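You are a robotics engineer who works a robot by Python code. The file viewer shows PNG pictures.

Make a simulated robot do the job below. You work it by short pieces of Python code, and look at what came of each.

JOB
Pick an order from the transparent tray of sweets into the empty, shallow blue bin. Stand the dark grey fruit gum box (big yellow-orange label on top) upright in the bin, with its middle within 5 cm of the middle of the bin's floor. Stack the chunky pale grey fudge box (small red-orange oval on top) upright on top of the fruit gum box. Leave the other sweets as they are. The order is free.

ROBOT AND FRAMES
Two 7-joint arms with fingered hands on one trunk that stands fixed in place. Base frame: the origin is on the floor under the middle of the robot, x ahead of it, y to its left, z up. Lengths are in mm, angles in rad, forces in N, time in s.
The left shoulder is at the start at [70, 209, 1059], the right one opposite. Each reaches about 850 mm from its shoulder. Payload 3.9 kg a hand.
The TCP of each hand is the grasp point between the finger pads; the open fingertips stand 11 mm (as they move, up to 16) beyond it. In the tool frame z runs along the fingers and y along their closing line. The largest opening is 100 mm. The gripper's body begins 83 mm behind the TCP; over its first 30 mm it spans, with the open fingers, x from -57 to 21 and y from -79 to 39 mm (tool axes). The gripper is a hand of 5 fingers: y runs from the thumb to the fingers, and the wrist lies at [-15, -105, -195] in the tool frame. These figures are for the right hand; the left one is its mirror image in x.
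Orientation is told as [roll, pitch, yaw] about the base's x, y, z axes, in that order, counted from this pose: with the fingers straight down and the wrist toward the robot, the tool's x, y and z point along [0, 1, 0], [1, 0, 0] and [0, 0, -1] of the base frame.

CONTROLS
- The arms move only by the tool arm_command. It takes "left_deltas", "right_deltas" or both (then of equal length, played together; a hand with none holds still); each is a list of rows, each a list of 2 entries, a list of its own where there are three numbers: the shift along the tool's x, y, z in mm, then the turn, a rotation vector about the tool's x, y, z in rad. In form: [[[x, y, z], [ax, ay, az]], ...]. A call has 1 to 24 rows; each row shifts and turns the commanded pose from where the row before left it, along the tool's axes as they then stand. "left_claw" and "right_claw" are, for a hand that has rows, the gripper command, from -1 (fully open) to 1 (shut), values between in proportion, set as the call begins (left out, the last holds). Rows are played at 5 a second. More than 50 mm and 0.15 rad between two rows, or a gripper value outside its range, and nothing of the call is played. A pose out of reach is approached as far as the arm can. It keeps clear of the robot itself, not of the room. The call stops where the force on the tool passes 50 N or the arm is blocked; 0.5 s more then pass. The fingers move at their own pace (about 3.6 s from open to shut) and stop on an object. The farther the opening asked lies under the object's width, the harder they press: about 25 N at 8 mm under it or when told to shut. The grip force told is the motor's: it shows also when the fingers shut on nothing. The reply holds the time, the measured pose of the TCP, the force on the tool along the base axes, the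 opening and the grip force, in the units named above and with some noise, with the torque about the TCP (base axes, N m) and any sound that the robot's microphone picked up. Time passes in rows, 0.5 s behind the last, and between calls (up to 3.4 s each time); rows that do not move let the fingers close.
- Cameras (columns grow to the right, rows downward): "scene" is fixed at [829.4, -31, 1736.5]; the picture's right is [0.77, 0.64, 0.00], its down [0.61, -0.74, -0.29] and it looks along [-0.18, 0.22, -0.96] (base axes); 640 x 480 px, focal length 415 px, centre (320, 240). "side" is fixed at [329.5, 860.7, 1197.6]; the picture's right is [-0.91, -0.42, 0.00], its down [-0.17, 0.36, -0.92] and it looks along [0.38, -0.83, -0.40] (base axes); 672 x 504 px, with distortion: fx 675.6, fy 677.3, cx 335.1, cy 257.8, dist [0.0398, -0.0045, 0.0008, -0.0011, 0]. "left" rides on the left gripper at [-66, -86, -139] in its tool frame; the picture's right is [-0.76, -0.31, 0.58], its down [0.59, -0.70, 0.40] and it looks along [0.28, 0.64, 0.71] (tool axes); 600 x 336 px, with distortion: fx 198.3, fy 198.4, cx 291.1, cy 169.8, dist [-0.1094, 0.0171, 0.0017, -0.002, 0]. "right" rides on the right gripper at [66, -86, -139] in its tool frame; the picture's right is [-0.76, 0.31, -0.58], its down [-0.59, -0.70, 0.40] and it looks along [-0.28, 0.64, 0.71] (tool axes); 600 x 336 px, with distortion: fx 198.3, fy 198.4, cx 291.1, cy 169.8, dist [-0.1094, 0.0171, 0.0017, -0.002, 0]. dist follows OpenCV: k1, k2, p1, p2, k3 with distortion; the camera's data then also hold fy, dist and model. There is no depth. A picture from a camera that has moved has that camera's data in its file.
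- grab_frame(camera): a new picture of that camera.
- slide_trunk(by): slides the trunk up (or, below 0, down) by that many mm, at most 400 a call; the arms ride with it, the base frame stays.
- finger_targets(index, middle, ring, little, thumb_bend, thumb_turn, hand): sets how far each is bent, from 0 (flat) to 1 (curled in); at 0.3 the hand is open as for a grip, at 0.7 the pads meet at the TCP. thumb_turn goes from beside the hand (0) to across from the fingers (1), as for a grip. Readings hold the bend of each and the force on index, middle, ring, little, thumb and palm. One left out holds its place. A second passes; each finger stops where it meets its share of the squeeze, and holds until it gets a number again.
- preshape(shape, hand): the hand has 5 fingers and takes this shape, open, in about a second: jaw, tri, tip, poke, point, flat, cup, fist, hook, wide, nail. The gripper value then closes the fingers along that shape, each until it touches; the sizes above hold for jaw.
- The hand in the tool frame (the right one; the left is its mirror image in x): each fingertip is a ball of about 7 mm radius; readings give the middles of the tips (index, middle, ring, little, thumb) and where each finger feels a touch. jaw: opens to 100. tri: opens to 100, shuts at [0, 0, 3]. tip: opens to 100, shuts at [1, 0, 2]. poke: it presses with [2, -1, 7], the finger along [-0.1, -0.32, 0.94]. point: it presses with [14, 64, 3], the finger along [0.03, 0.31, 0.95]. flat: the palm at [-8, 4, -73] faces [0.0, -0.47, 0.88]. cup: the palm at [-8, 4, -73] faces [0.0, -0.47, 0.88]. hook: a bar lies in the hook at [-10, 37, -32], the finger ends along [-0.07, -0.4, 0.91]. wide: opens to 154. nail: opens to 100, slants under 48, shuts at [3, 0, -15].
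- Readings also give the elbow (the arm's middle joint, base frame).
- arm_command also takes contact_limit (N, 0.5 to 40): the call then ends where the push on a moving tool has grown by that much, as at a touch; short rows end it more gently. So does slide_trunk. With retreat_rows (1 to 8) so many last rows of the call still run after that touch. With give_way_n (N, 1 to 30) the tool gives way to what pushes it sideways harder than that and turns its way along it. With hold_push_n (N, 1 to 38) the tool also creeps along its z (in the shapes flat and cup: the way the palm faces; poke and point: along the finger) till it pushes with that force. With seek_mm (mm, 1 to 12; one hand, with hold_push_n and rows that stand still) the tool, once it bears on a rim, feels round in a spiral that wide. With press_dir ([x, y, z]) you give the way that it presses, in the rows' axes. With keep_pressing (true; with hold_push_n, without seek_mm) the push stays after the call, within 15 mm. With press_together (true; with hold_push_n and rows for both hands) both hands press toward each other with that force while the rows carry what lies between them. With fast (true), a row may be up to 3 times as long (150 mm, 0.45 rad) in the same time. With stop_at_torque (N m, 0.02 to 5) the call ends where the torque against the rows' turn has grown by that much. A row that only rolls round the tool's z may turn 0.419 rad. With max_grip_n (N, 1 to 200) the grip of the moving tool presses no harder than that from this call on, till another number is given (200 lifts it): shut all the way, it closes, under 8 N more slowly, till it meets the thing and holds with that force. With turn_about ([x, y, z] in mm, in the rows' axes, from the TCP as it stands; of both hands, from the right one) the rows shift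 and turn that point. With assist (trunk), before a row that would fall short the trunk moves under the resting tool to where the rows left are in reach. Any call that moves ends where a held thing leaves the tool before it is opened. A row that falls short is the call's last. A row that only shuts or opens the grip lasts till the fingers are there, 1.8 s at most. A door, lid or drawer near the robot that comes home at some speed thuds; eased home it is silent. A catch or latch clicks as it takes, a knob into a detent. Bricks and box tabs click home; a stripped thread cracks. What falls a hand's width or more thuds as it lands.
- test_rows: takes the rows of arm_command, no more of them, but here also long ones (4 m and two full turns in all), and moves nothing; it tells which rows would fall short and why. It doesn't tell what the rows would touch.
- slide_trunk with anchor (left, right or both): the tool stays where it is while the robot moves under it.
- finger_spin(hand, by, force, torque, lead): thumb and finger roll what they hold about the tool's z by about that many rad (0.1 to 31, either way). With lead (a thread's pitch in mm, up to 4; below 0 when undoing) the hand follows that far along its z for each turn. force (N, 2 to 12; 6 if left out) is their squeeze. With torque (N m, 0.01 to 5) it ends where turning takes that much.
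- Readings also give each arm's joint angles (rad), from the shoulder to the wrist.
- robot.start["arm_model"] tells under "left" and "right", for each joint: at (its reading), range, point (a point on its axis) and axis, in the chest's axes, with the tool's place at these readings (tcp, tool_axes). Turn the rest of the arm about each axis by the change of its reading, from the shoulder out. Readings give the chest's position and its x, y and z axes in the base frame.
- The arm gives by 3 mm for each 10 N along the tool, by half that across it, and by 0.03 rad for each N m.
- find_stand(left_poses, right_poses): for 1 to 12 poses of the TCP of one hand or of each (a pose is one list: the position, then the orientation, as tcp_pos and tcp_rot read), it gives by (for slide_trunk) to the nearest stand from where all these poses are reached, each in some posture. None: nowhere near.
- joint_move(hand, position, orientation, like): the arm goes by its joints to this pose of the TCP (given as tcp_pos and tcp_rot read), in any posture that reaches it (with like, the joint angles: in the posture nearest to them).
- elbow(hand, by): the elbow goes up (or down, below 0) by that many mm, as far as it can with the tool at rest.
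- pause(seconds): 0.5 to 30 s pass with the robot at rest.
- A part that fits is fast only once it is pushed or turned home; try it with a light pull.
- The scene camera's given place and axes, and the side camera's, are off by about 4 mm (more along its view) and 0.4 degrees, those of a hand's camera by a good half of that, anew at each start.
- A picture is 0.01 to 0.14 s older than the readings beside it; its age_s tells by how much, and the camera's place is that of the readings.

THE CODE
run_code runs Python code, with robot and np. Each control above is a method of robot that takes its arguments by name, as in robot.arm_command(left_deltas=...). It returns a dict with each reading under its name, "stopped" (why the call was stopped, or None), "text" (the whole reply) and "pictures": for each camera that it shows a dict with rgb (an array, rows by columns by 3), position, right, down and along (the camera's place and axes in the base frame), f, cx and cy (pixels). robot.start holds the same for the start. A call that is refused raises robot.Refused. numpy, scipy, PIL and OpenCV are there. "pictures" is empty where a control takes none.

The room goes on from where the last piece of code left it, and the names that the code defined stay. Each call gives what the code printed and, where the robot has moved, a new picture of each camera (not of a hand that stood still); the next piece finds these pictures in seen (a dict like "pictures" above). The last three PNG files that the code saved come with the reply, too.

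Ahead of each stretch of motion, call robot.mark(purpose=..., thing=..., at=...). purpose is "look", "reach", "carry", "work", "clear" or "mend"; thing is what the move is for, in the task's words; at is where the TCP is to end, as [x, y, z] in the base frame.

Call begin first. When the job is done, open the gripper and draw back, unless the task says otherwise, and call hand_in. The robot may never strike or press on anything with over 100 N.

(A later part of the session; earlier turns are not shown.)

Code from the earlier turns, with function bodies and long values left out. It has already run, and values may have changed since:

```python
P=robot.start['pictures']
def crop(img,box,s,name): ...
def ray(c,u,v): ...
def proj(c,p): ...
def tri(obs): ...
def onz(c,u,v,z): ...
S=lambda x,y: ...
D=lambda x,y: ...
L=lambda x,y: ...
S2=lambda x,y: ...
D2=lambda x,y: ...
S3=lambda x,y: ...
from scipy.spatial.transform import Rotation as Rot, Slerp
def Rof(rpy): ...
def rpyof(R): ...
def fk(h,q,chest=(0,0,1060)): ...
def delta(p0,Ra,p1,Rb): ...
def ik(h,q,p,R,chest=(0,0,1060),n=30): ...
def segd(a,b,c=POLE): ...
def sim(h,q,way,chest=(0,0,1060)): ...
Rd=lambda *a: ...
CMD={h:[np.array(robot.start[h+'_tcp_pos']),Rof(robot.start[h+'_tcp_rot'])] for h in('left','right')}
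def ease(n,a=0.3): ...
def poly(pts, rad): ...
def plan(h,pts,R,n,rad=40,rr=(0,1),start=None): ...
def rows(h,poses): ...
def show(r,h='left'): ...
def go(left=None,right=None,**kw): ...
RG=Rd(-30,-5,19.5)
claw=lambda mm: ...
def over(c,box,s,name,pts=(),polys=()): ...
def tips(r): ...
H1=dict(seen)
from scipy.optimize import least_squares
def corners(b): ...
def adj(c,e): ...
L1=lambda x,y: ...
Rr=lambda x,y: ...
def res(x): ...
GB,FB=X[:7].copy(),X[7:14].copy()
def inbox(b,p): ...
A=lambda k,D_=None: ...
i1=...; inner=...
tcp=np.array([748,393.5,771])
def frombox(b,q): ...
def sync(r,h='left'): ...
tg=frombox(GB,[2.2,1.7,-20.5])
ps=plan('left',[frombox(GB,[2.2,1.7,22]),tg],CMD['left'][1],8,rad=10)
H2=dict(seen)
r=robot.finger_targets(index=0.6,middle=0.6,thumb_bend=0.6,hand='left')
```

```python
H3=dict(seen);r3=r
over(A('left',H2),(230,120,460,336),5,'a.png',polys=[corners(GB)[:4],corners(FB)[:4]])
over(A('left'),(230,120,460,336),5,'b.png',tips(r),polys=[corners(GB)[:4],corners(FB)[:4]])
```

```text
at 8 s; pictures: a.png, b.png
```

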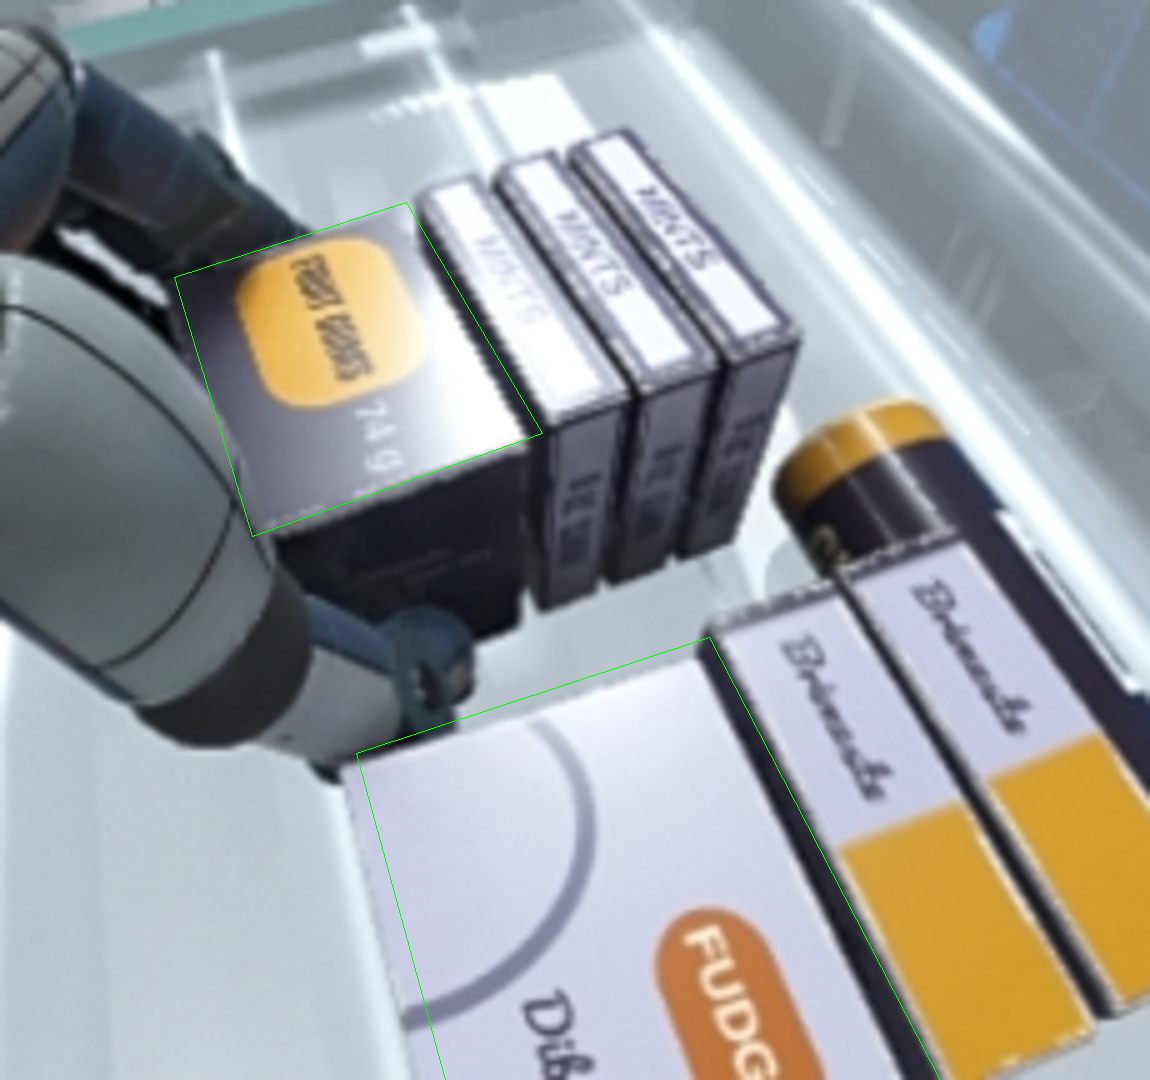

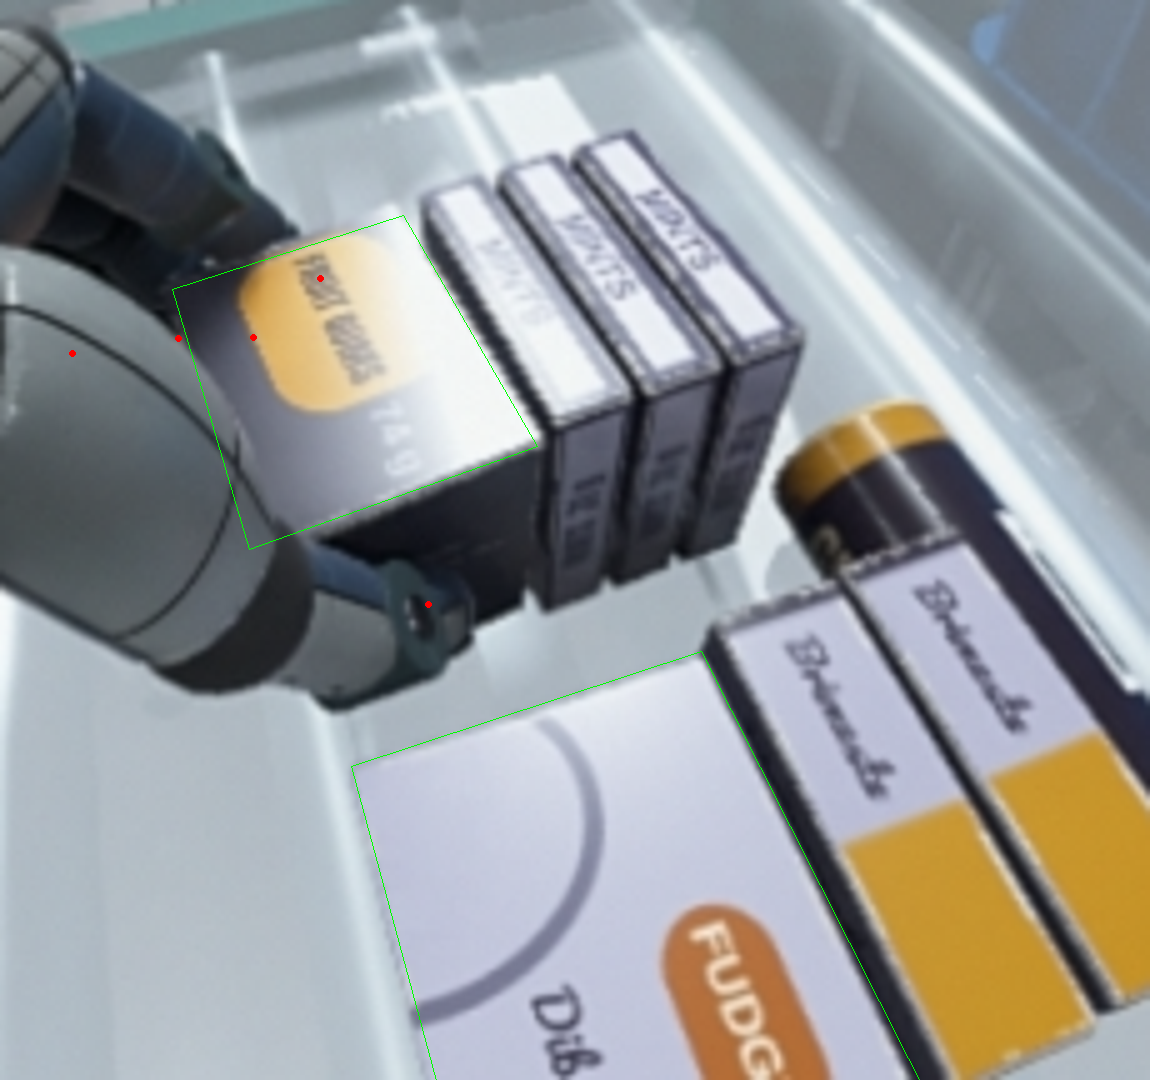

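```python
p0=CMD['left'][0];vv=np.array([-np.sin(GB[3]),np.cos(GB[3]),0]);Z=np.array([0,0,1.])
ps=plan('left',[p0+5*vv+12*Z,p0+5*vv+75*Z,p0-8*vv+132*Z],CMD['left'][1],9,rad=[10,30])
robot.mark(purpose='carry',thing='fruit gum box',at=[802,25,772])
r=go(left=ps)
show(r)
over(A('left'),(230,120,460,336),5,'b.png')
over(A('side'),(60,220,300,400),5,'a.png')
over(A('scene'),(360,140,460,240),9,'c.png')
```

```text
stopped None t 9.9 chest [0.2, 0.3, 1059.5]
  left_tcp_pos [751.4, 386.4, 903.2]
  left_tcp_rot [-0.527, -0.09, 0.337]
  left_contact_force [0.1, -0.9, -0.8]
  left_torque [-0.01, -0.02, 0.02]
  left_opening 52.6
  left_grip_force 7.3
  left_shape fingers
  left_bend [0.49, 0.5, 0.43, 0.43, 0.61, 1.0]
  left_finger forces [4.2, 3.1, 0.0, 0.0, 7.5, 0.0]
  left_fingertips [[-7.3, 32.7, 4.2], [11.7, 31.5, 4.9], [26.7, 40.6, 1.1], [42.0, 40.5, -15.1], [0.0, -34.5, 7.3]]
  left_touch [[-8.1, 26.9, -14.3], [12.4, 26.3, 5.4], None, None, [0.7, -29.5, 6.0]]
  left_joint angles [1.803, 0.895, 1.107, 0.932, -0.794, -0.681, 0.471]
  left_elbow [270.8, 415.6, 1087.6]
  left joints allow a turn about the tool's z of [0.524, -1.047]
  cmd [749.1 386.6 903. ] [-0.527, -0.09, 0.337]
at 10 s; pictures: scene, left, side, b.png, a.png, c.png
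```

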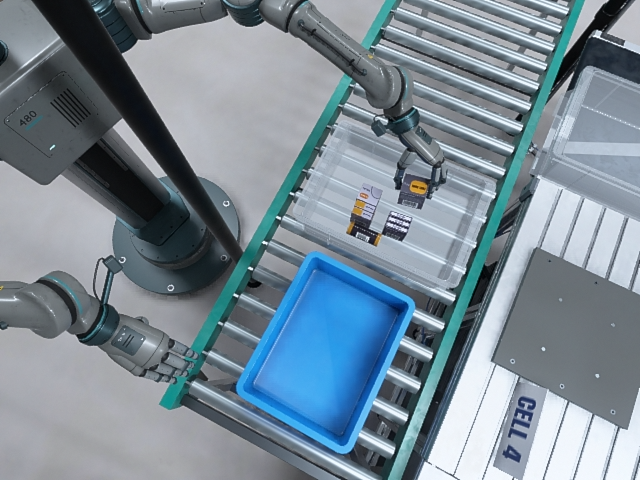

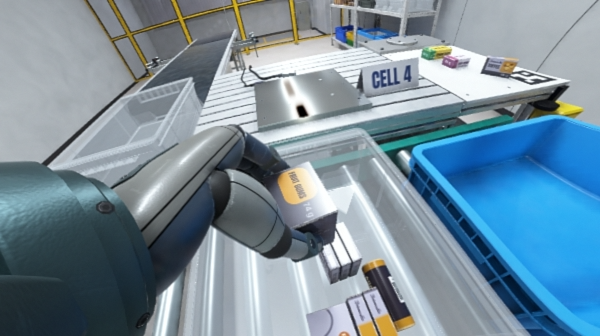

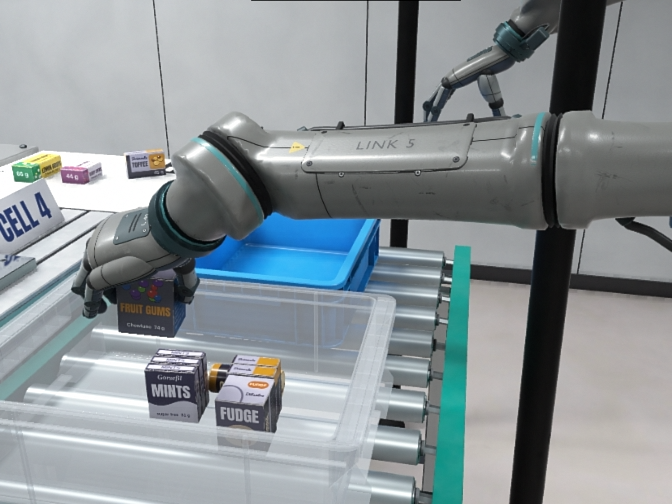

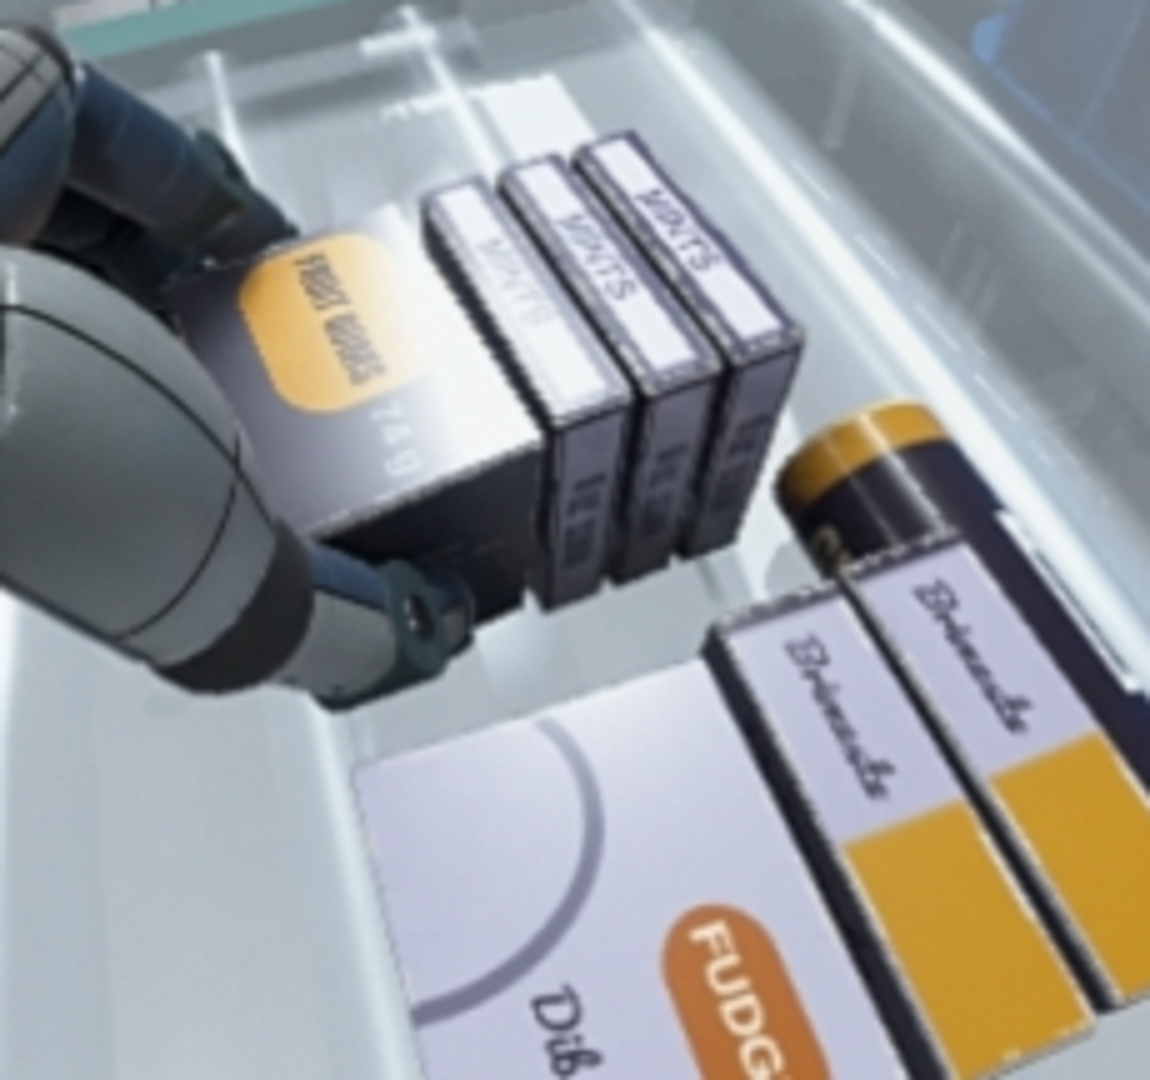

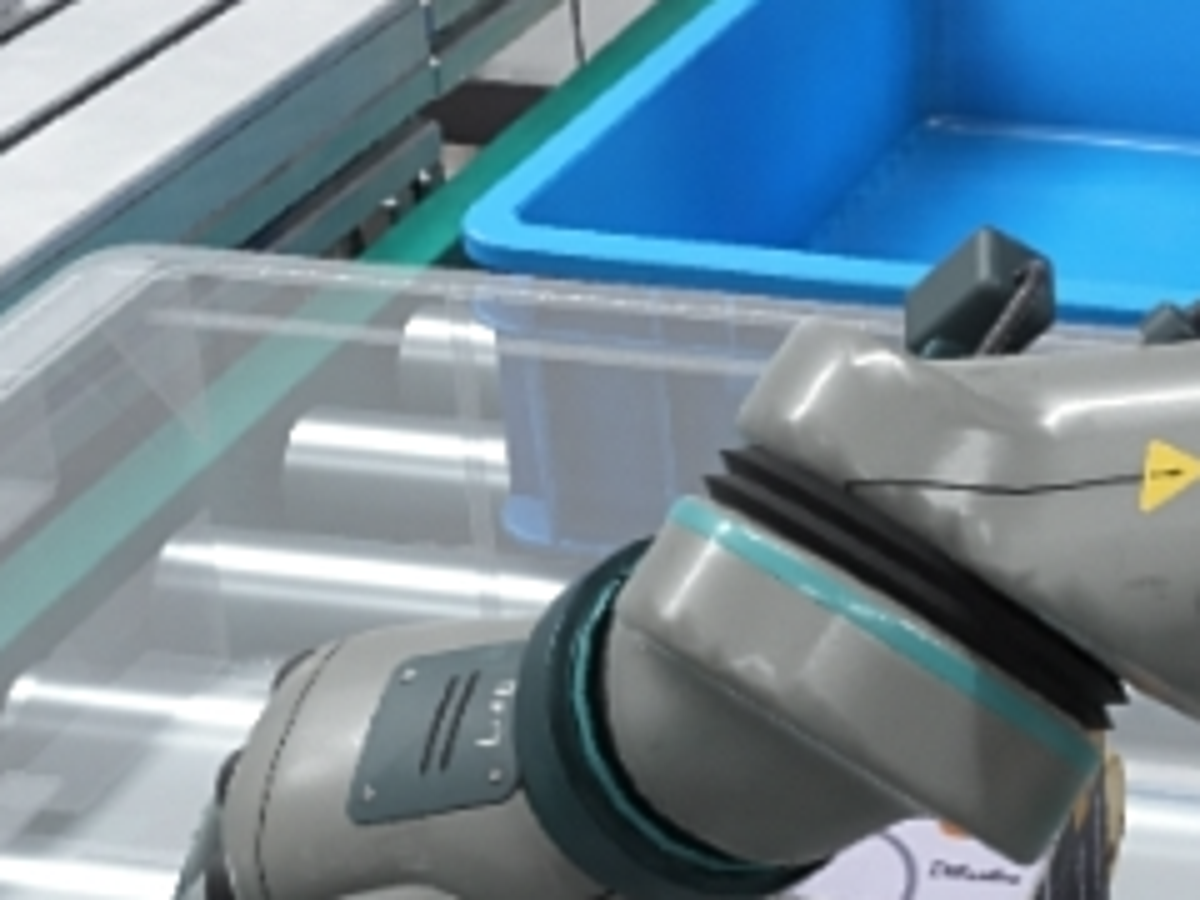

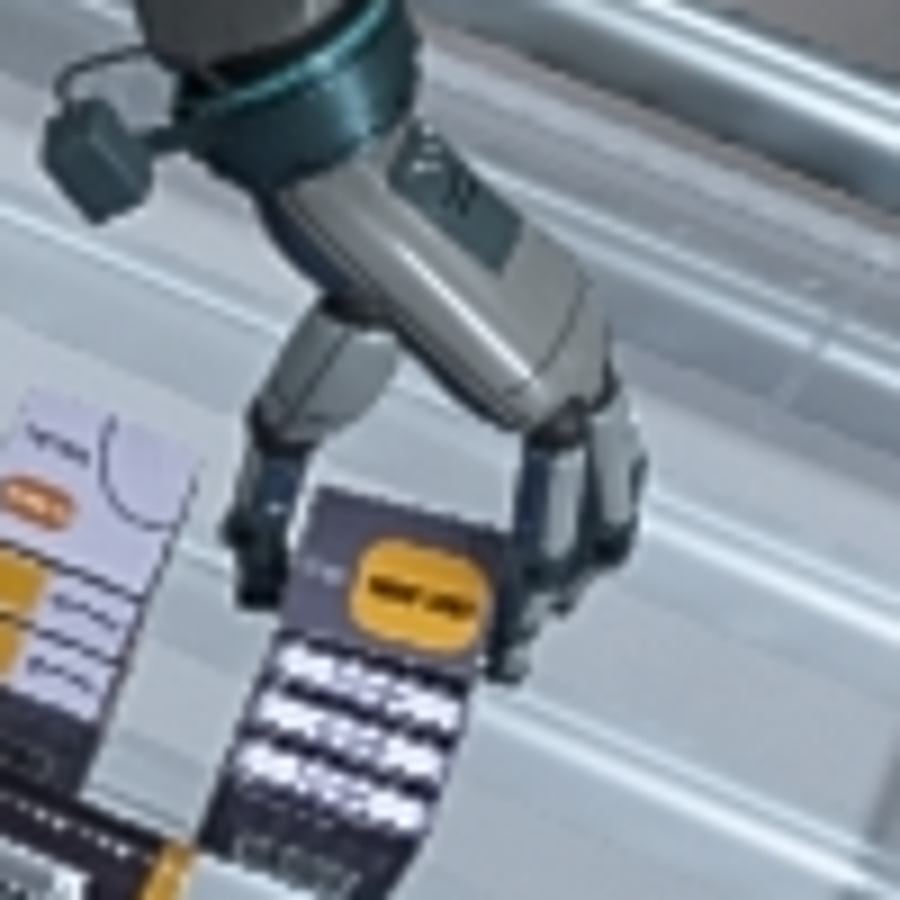

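```python
H4=dict(seen);r4=r
over(A('left'),(230,130,370,280),7,'b.png')
over(A('side'),(70,240,220,350),8,'a.png')
over(A('scene'),(380,150,450,220),13,'c.png')
```

```text
at 10 s; pictures: b.png, a.png, c.png
```

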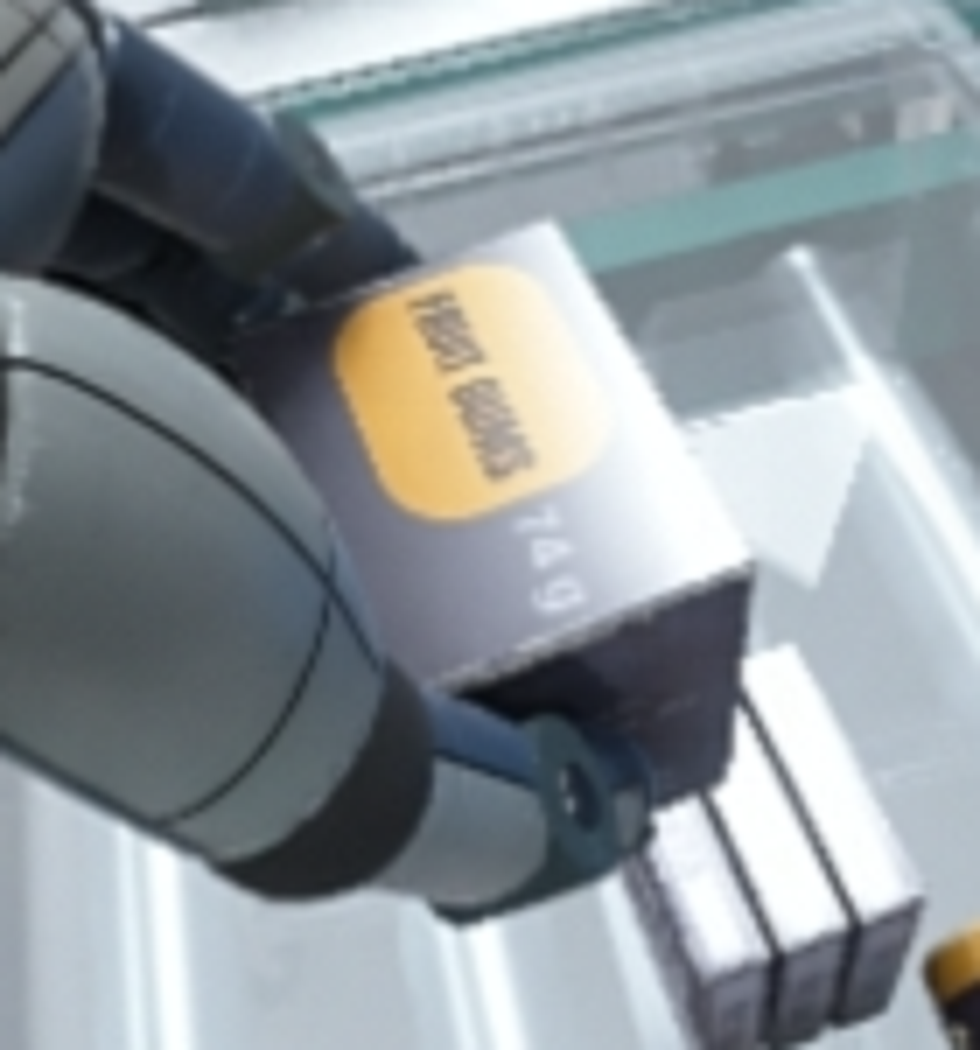

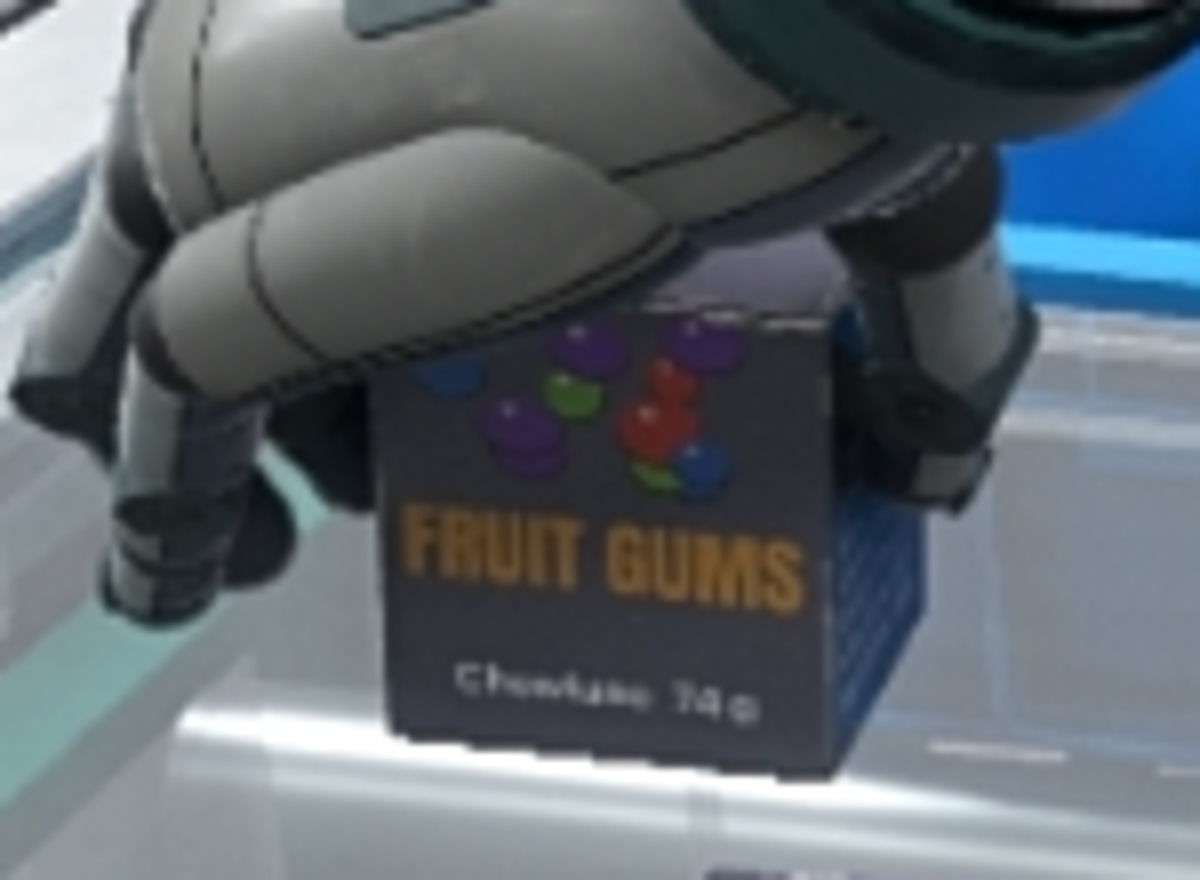

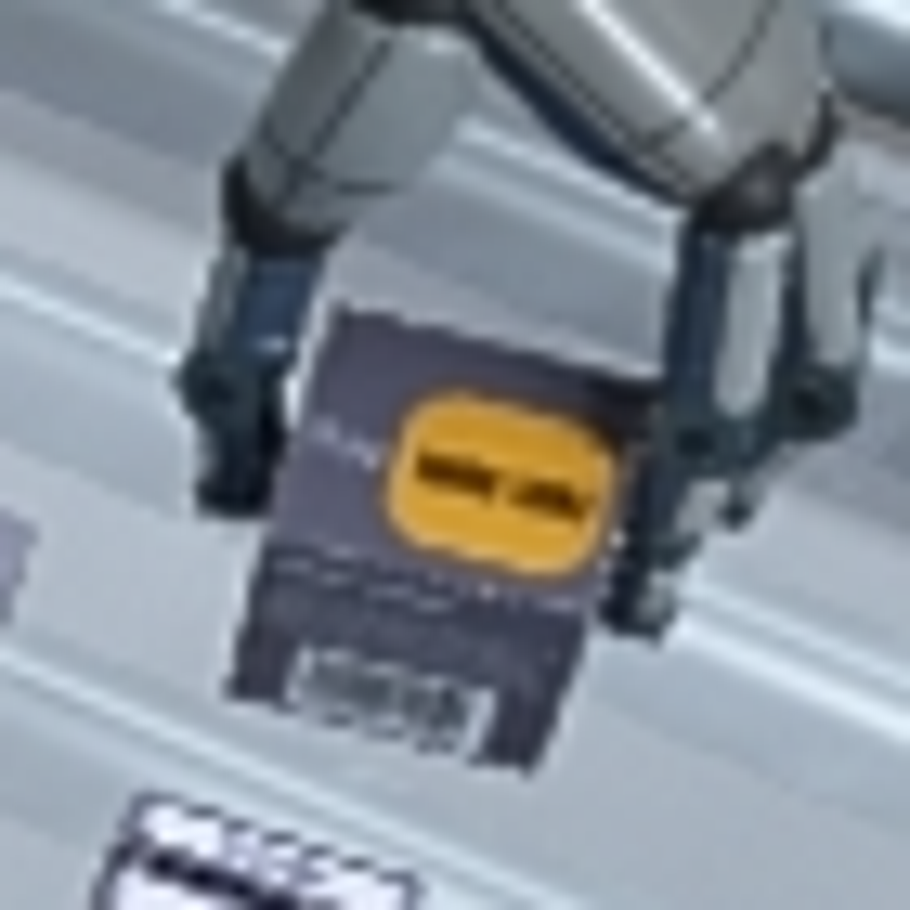

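```python
def cub(p,R,dim):
    return np.array([[su,sv,sz] for sz in(1,-1) for su,sv in((1,1),(-1,1),(-1,-1),(1,-1))])*np.array(dim)/2@R.T+p
def fitbox(obs,dim,p0,yaw0):
    f=lambda x:np.concatenate([proj(c,cub(x[:3],Rot.from_euler('xyz',x[3:]).as_matrix(),dim)[i])[0]-[u,v] for (c,u,v),i in obs])
    s=least_squares(f,np.r_[p0,0,0,yaw0],x_scale='jac',loss='soft_l1');print('fit',s.x[:3],np.degrees(s.x[3:]),'rms',np.sqrt((s.fun**2).mean()).round(2))
    return s.x[:3],Rot.from_euler('xyz',s.x[3:]).as_matrix()
mk=lambda c,x0,y0,s:(lambda x,y:(c,x0+x/s,y0+y/s))
l=mk(A('left'),230,130,7);d=mk(A('side'),70,240,8);s=mk(A('scene'),380,150,13)
GD=[55,44.5,63]
pb,Rb=fitbox([(l(552,218),3),(l(755,565),2),(l(727,785),6),(l(448,930),5),(l(232,328),0),(d(392,738),4),(d(832,783),5),(d(928,605),6),(d(830,322),1),(s(333,302),1),(s(272,550),2),(s(595,610),3),(s(222,698),6),(s(535,775),7)],GD,[750,385,893],.35)
pt,Rt=np.array(r4['left_tcp_pos']),Rof(r4['left_tcp_rot'])
offG=Rt.T@(pb-pt);RrelG=Rt.T@Rb;print(pb-pt)
s2=mk(A('scene',P),220,230,4);d2=mk(A('side',P),0,170,3)
print(tri([s2(487,822),d2(738,222)]))
BF=np.array([onz(*s2(*p),728) for p in [(380,157),(716,328),(487,822),(133,620)]]);BC=BF.mean(0);print(BF,BC)
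rim=np.array([tri(o)[0] for o in([s2(378,108),d2(1005,333)],[s2(752,293),d2(495,280)],[s2(500,864),d2(722,82)],[s2(97,640),d2(1112,112)])]);print(rim,rim.mean(0))
def tcpfor(pbox,yaw,off,Rrel):
    R=Rot.from_euler('z',yaw).as_matrix()@Rrel.T;return np.array(pbox)-R@off,R
for xy,yw in (([802,21],12),([802,21],9),([806,18],10)):
    pp,Rp=tcpfor(xy+[728+31.5],np.radians(yw),offG,RrelG);print(np.degrees(rpyof(Rp)))
    sim('left',r4['left_joint angles'],[(pp+[0,0,130],Rp),(pp,Rp)])
```

```text
fit [752.2 383.7 892.9] [-0.3 -4.4 21.7] rms 1.01
[  0.8  -2.7 -10.3]
(array([ 959.9, -114.1,  729.8]), [1.2, 1.2])
[[ 672.   138.3  728. ]
 [ 895.8  185.8  728. ]
 [ 959.1 -114.9  728. ]
 [ 736.1 -161.2  728. ]] [815.7  12.  728. ]
[[ 665.7  142.4  823.7]
 [ 893.3  192.6  826.4]
 [ 966.6 -117.2  817.2]
 [ 737.7 -168.3  816.4]] [815.8  12.4 820.9]
[-30.   -0.8   9.7]
[802.5  23.9 899.8] [1.73, 0.12, 1.04, 0.59, -0.85, -0.71, 0.9] elb [ 357.8  218.5 1091.4] wr [ 678.   114.8 1059.6] d 615 pole 129
[802.5  23.9 769.8] [1.37, -0.1, 1.22, 0.09, -0.8, -0.65, 0.52] elb [346.4 151.7 994.6] wr [675.9 115.8 928.1] d 627 pole 77
[-30.   -0.8   6.7]
[802.6  23.8 899.8] [1.7, 0.11, 1.11, 0.52, -0.79, -0.76, 0.78] elb [ 358.7  213.6 1082.9] wr [ 683.1  121.1 1059.5] d 619 pole 128
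[802.6  23.8 769.8] [1.33, -0.2, 1.58, -0.12, -0.92, -0.74, 0.28] elb [338.7 122.2 994.9] wr [666.9 124.9 914. ] d 620 pole 55
[-30.   -0.8   7.7]
[806.6  20.8 899.8] [1.68, 0.07, 1.11, 0.46, -0.79, -0.77, 0.78] elb [ 359.   202.4 1078.3] wr [ 685.4  116.1 1059.5] d 622 pole 118
[806.6  20.8 769.8] [1.33, -0.08, 1.7, 0.13, -1.25, -0.69, 0.5] elb [347.9 156.4 997.2] wr [674.7 117.  920. ] d 627 pole 81
at 10 s; pictures: none, as the robot has not moved
```

```python
RP=Rd(-30,-2,10)
PP=np.array([796,21,728+31.5])-RP@offG
sim('left',r4['left_joint angles'],[(PP+[0,0,120],RP)])
ps=plan('left',[[783,130,905],PP+[0,0,118]],RP,13,rad=80)
print(robot.test_rows(left_deltas=rows('left',ps))['text'])
robot.mark(purpose='carry',thing='fruit gum box',at=PP.tolist())
r=go(left=ps);show(r)
pts=fk('left',r['left_joint angles'],r['chest position'])[2];print('pole',segd(pts[3],pts[5]))
```

```text
[796.3  23.8 889.8] [1.77, 0.17, 0.98, 0.72, -0.92, -0.62, 0.99] elb [ 355.9  232.3 1100. ] wr [ 668.   113.4 1047.3] d 606 pole 136
every row is in reach
left fingertips at the last pose, as now bent (base frame): [[833.0, 22.0, 889.0], [829.0, 38.0, 879.0], [836.0, 54.0, 875.0], [832.0, 76.0, 881.0], [767.0, 14.0, 882.0]]
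stopped None t 12.9 chest [0.3, 0.3, 1059.8]
  left_tcp_pos [799.4, 23.1, 886.9]
  left_tcp_rot [-0.524, -0.032, 0.182]
  left_contact_force [0.1, 0.4, -1.0]
  left_torque [0.0, 0.01, 0.04]
  left_opening 52.2
  left_grip_force 7.5
  left_shape fingers
  left_bend [0.49, 0.49, 0.43, 0.43, 0.61, 1.0]
  left_finger forces [4.3, 3.2, 0.0, 0.0, 7.5, 0.1]
  left_fingertips [[-7.3, 32.7, 4.2], [11.7, 31.5, 4.9], [26.7, 40.6, 1.1], [42.0, 40.5, -15.1], [0.0, -33.9, 6.7]]
  left_touch [[-8.0, 27.2, -14.3], [12.1, 27.3, 4.8], None, None, [0.3, -29.2, 6.3]]
  left_joint angles [1.756, 0.152, 0.979, 0.693, -0.908, -0.627, 0.977]
  left_elbow [359.3, 227.2, 1098.4]
  left joints allow a turn about the tool's z of [0.524, -0.349]
  cmd [796.3  23.8 887.8] [-0.524, -0.035, 0.175]
pole 134.09317816536523
at 13 s; pictures: scene, left, side
```

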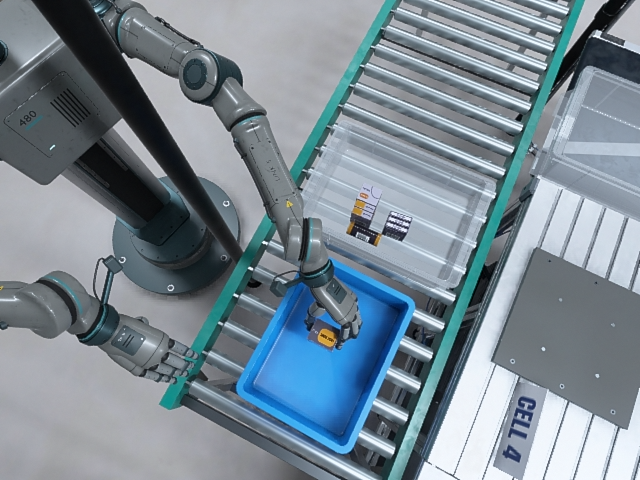

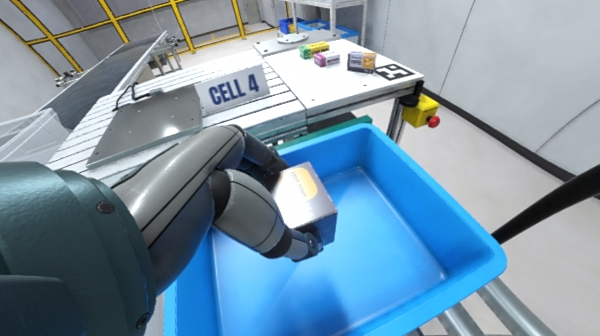

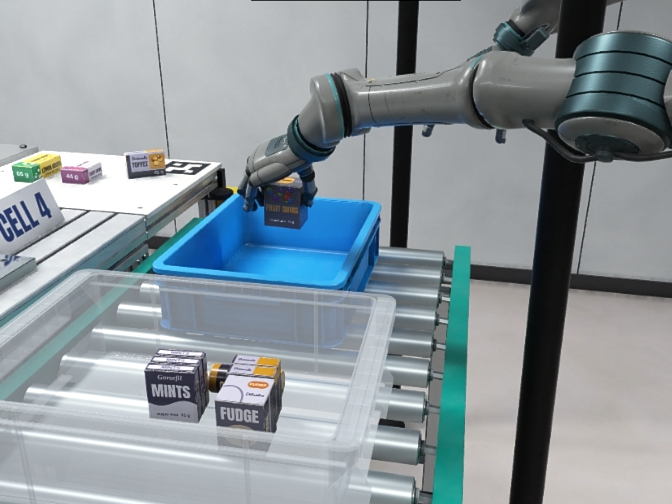

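```python
H5=dict(seen)
r=robot.slide_trunk(by=-80);print(r['stopped'],r['left_tcp_pos'],r['chest position'],r['left_contact_force'])
for h in CMD:CMD[h][0]=CMD[h][0]+[0,0,-80]
if not r['stopped']:
    p0=CMD['left'][0]
    ps=[(p0-Z*dz,RP) for dz in (10,20,28,32,35,37,39,41,43,45,47)]
    r=go(left=ps,contact_limit=2.5);show(r)
```

```text
None [798.6, 23.4, 808.8] [-0.5, 0.8, 980.2] [-1.0, 0.3, -0.8]
stopped stopped in row 8 (left hand): the force on the tool changed by as much as was asked; the commanded pose now lies on the row's line, as far along as the tool got t 17.0 chest [-0.3, 0.7, 980.2]
  left_tcp_pos [798.4, 24.2, 772.3]
  left_tcp_rot [-0.524, -0.032, 0.182]
  left_contact_force [0.6, -0.1, 1.5]
  left_torque [0.02, 0.01, 0.0]
  left_opening 52.3
  left_grip_force 7.9
  left_shape fingers
  left_bend [0.49, 0.5, 0.43, 0.43, 0.61, 0.99]
  left_finger forces [4.8, 3.1, 0.0, 0.0, 7.5, 0.0]
  left_fingertips [[-7.3, 32.7, 4.2], [11.7, 31.5, 4.9], [26.7, 40.6, 1.1], [42.0, 40.5, -15.1], [-1.4, -34.1, 6.9]]
  left_touch [[-7.6, 26.8, -13.5], [11.6, 27.0, 4.7], None, None, [-0.5, -29.0, 6.3]]
  left_joint angles [1.686, 0.147, 0.993, 0.674, -0.96, -0.572, 0.965]
  left_elbow [359.8, 226.6, 996.1]
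  left joints allow a turn about the tool's z of [0.524, -0.349]
  cmd [798.4  24.2 772.3] [-0.524, -0.032, 0.182]
at 17 s; pictures: scene, right, left, side
```

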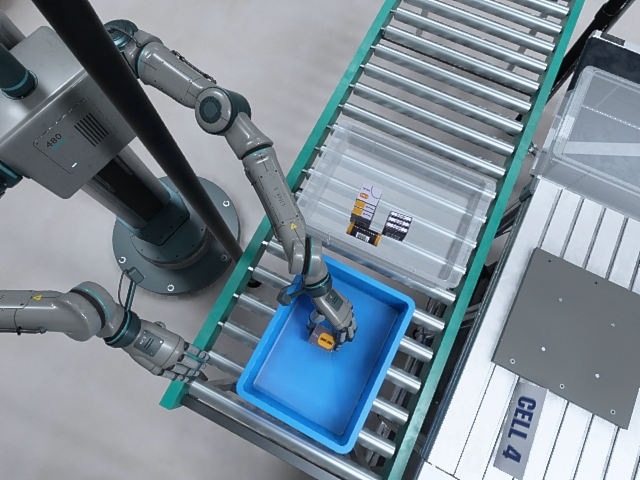

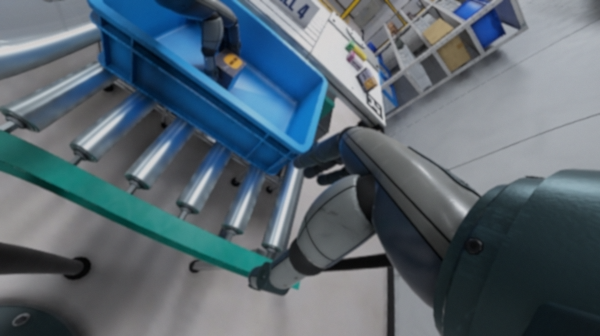

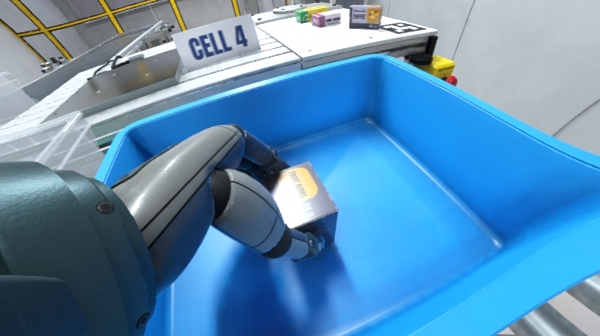

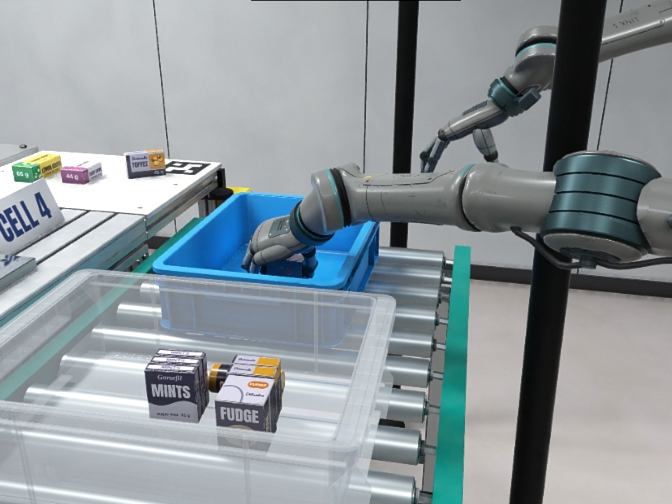

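```python
H6=dict(seen);r6=r
CMD['left'][1]=Rof([-0.524,-0.033,0.178])
p0=CMD['left'][0];RPc=CMD['left'][1]
robot.mark(purpose='clear',thing='fruit gum box',at=(p0+60*Z).tolist())
r=go(left=[(p0,RPc)]*3,left_claw=claw(70));print(r['stopped'],r['left_opening'],r['left_shape'],r['left_finger forces'],r['left_fingertips'])
RF=Rd(-30,-2,16.5)
hv=frombox(FB,[0,2,42])
ps=plan('left',[p0+[0,0,45],p0+[-12,25,112],hv+[5,-20,60],hv],RF,17,rad=[20,45,40],rr=(.15,.85))
t=robot.test_rows(left_deltas=rows('left',ps))['text'];print(t)
for (p,R),rw in zip(ps,rows('left',ps)):print(p,np.linalg.norm(rw[0]).round(1))
if r['left_opening']>66 and max(r['left_finger forces'])<.5 and t.startswith('every'):
    robot.mark(purpose='reach',thing='fudge box',at=hv.tolist())
    r=go(left=ps);show(r)
```

```text
None 67.2 jaw [0.0, 0.1, 0.0, 0.1, 0.0, 0.0] [[-5.4, 42.6, 3.6], [10.7, 41.7, 3.9], [28.1, 42.7, 1.1], [42.9, 43.2, -14.9], [-0.4, -43.1, 2.1]]
every row is in reach
left fingertips at the last pose, as now bent (base frame): [[708.0, 366.0, 835.0], [704.0, 380.0, 826.0], [700.0, 396.0, 820.0], [695.0, 416.0, 826.0], [625.0, 347.0, 829.0]]
[798.4  24.2 776.2] 3.9
[798.4  24.2 788. ] 11.8
[798.2  24.7 807.6] 19.6
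[795.4  30.5 834.2] 27.4
[788.7  44.8 865.5] 35.1
[775.5  76.7 884. ] 39.2
[760.6 113.7 886.4] 40.0
[745.8 150.9 887.5] 40.0
[731.  188.  888.7] 40.0
[716.2 225.1 889.9] 40.0
[701.3 262.3 891.1] 40.0
[686.5 299.4 892.3] 40.0
[674.1 331.3 886.2] 34.8
[668.  349.  866.6] 27.1
[666.1 356.  848.4] 19.6
[665.2 359.8 837.3] 11.8
[664.9 361.  833.6] 3.9
stopped None t 22.5 chest [-0.3, 1.1, 980.0]
  left_tcp_pos [665.7, 362.0, 833.1]
  left_tcp_rot [-0.518, -0.033, 0.287]
  left_contact_force [0.1, -0.2, 0.7]
  left_torque [-0.01, 0.0, 0.0]
  left_opening 67.2
  left_grip_force 0.1
  left_shape jaw
  left_bend [0.43, 0.42, 0.42, 0.42, 0.42, 0.99]
  left_finger forces [0.1, 0.0, 0.1, 0.0, 0.0, 0.0]
  left_fingertips [[-5.4, 42.6, 3.6], [10.7, 41.7, 3.9], [28.1, 42.7, 1.1], [42.9, 43.2, -14.9], [-0.4, -43.1, 2.1]]
  left_joint angles [2.142, 1.157, 0.845, 1.426, -0.998, -0.684, 0.71]
  left_elbow [196.1, 467.0, 1034.9]
  left joints allow a turn about the tool's z of [1.222, -1.745]
  cmd [664.9 361.  833.6] [-0.524, -0.035, 0.288]
at 23 s; pictures: scene, left, side
```

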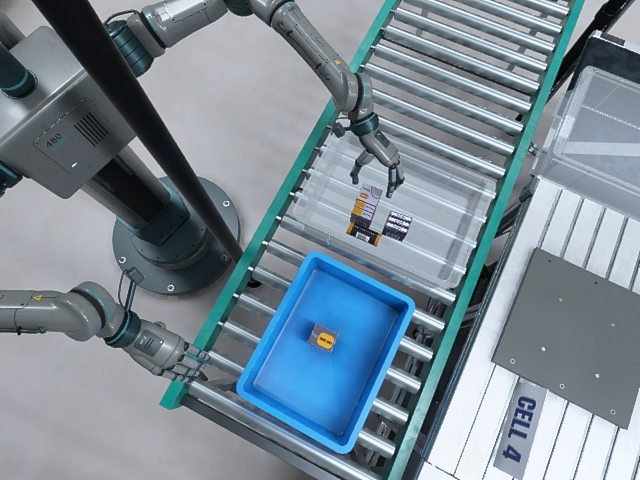

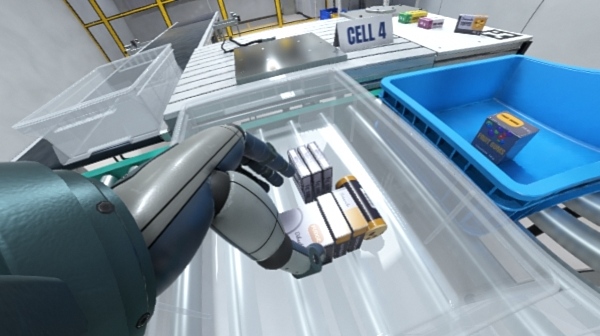

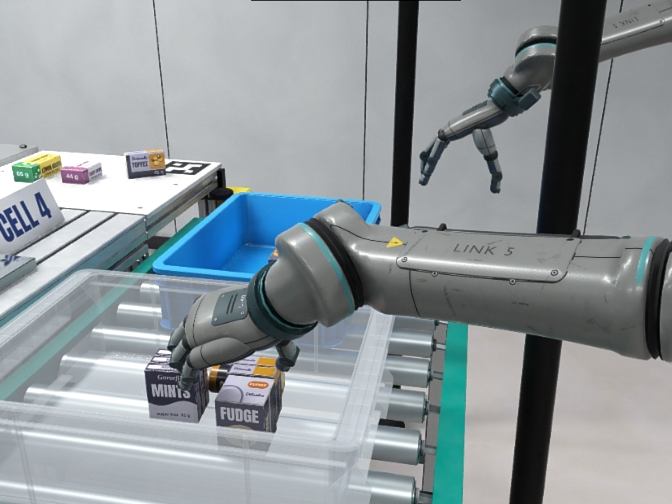

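```python
H7=dict(seen);r7=r
print(inbox(FB,tips(r)))
GP=np.array([798.6,21.5,793,np.radians(12.7),55,44.5,730])
over(A('left'),(230,90,560,300),4,'a.png',tips(r),[corners(FB)[:4],corners(GP)[:4]])
over(A('scene'),(295,310,350,365),16,'b.png',polys=[corners(GP)[:4]])
over(A('side'),(130,230,330,460),5,'c.png',tips(r),[corners(FB)[:4],corners(GP)[:4]])
sim('left',r['left_joint angles'],[(frombox(FB,[0,2,-19]),RF)],chest=(0,0,980))
```

```text
[[ 43.7  -3.3  42.4]
 [ 42.9  10.5  34.2]
 [ 44.   27.   28. ]
 [ 44.1  47.8  34.6]
 [-42.    1.   38.4]]
[664.9 361.  772.6] [2.02, 1.15, 0.83, 1.42, -1.02, -0.52, 0.63] elb [ 202.9  462.8 1021.2] wr [527.3 435.4 930.1] d 513 pole 361
at 23 s; pictures: a.png, b.png, c.png
```

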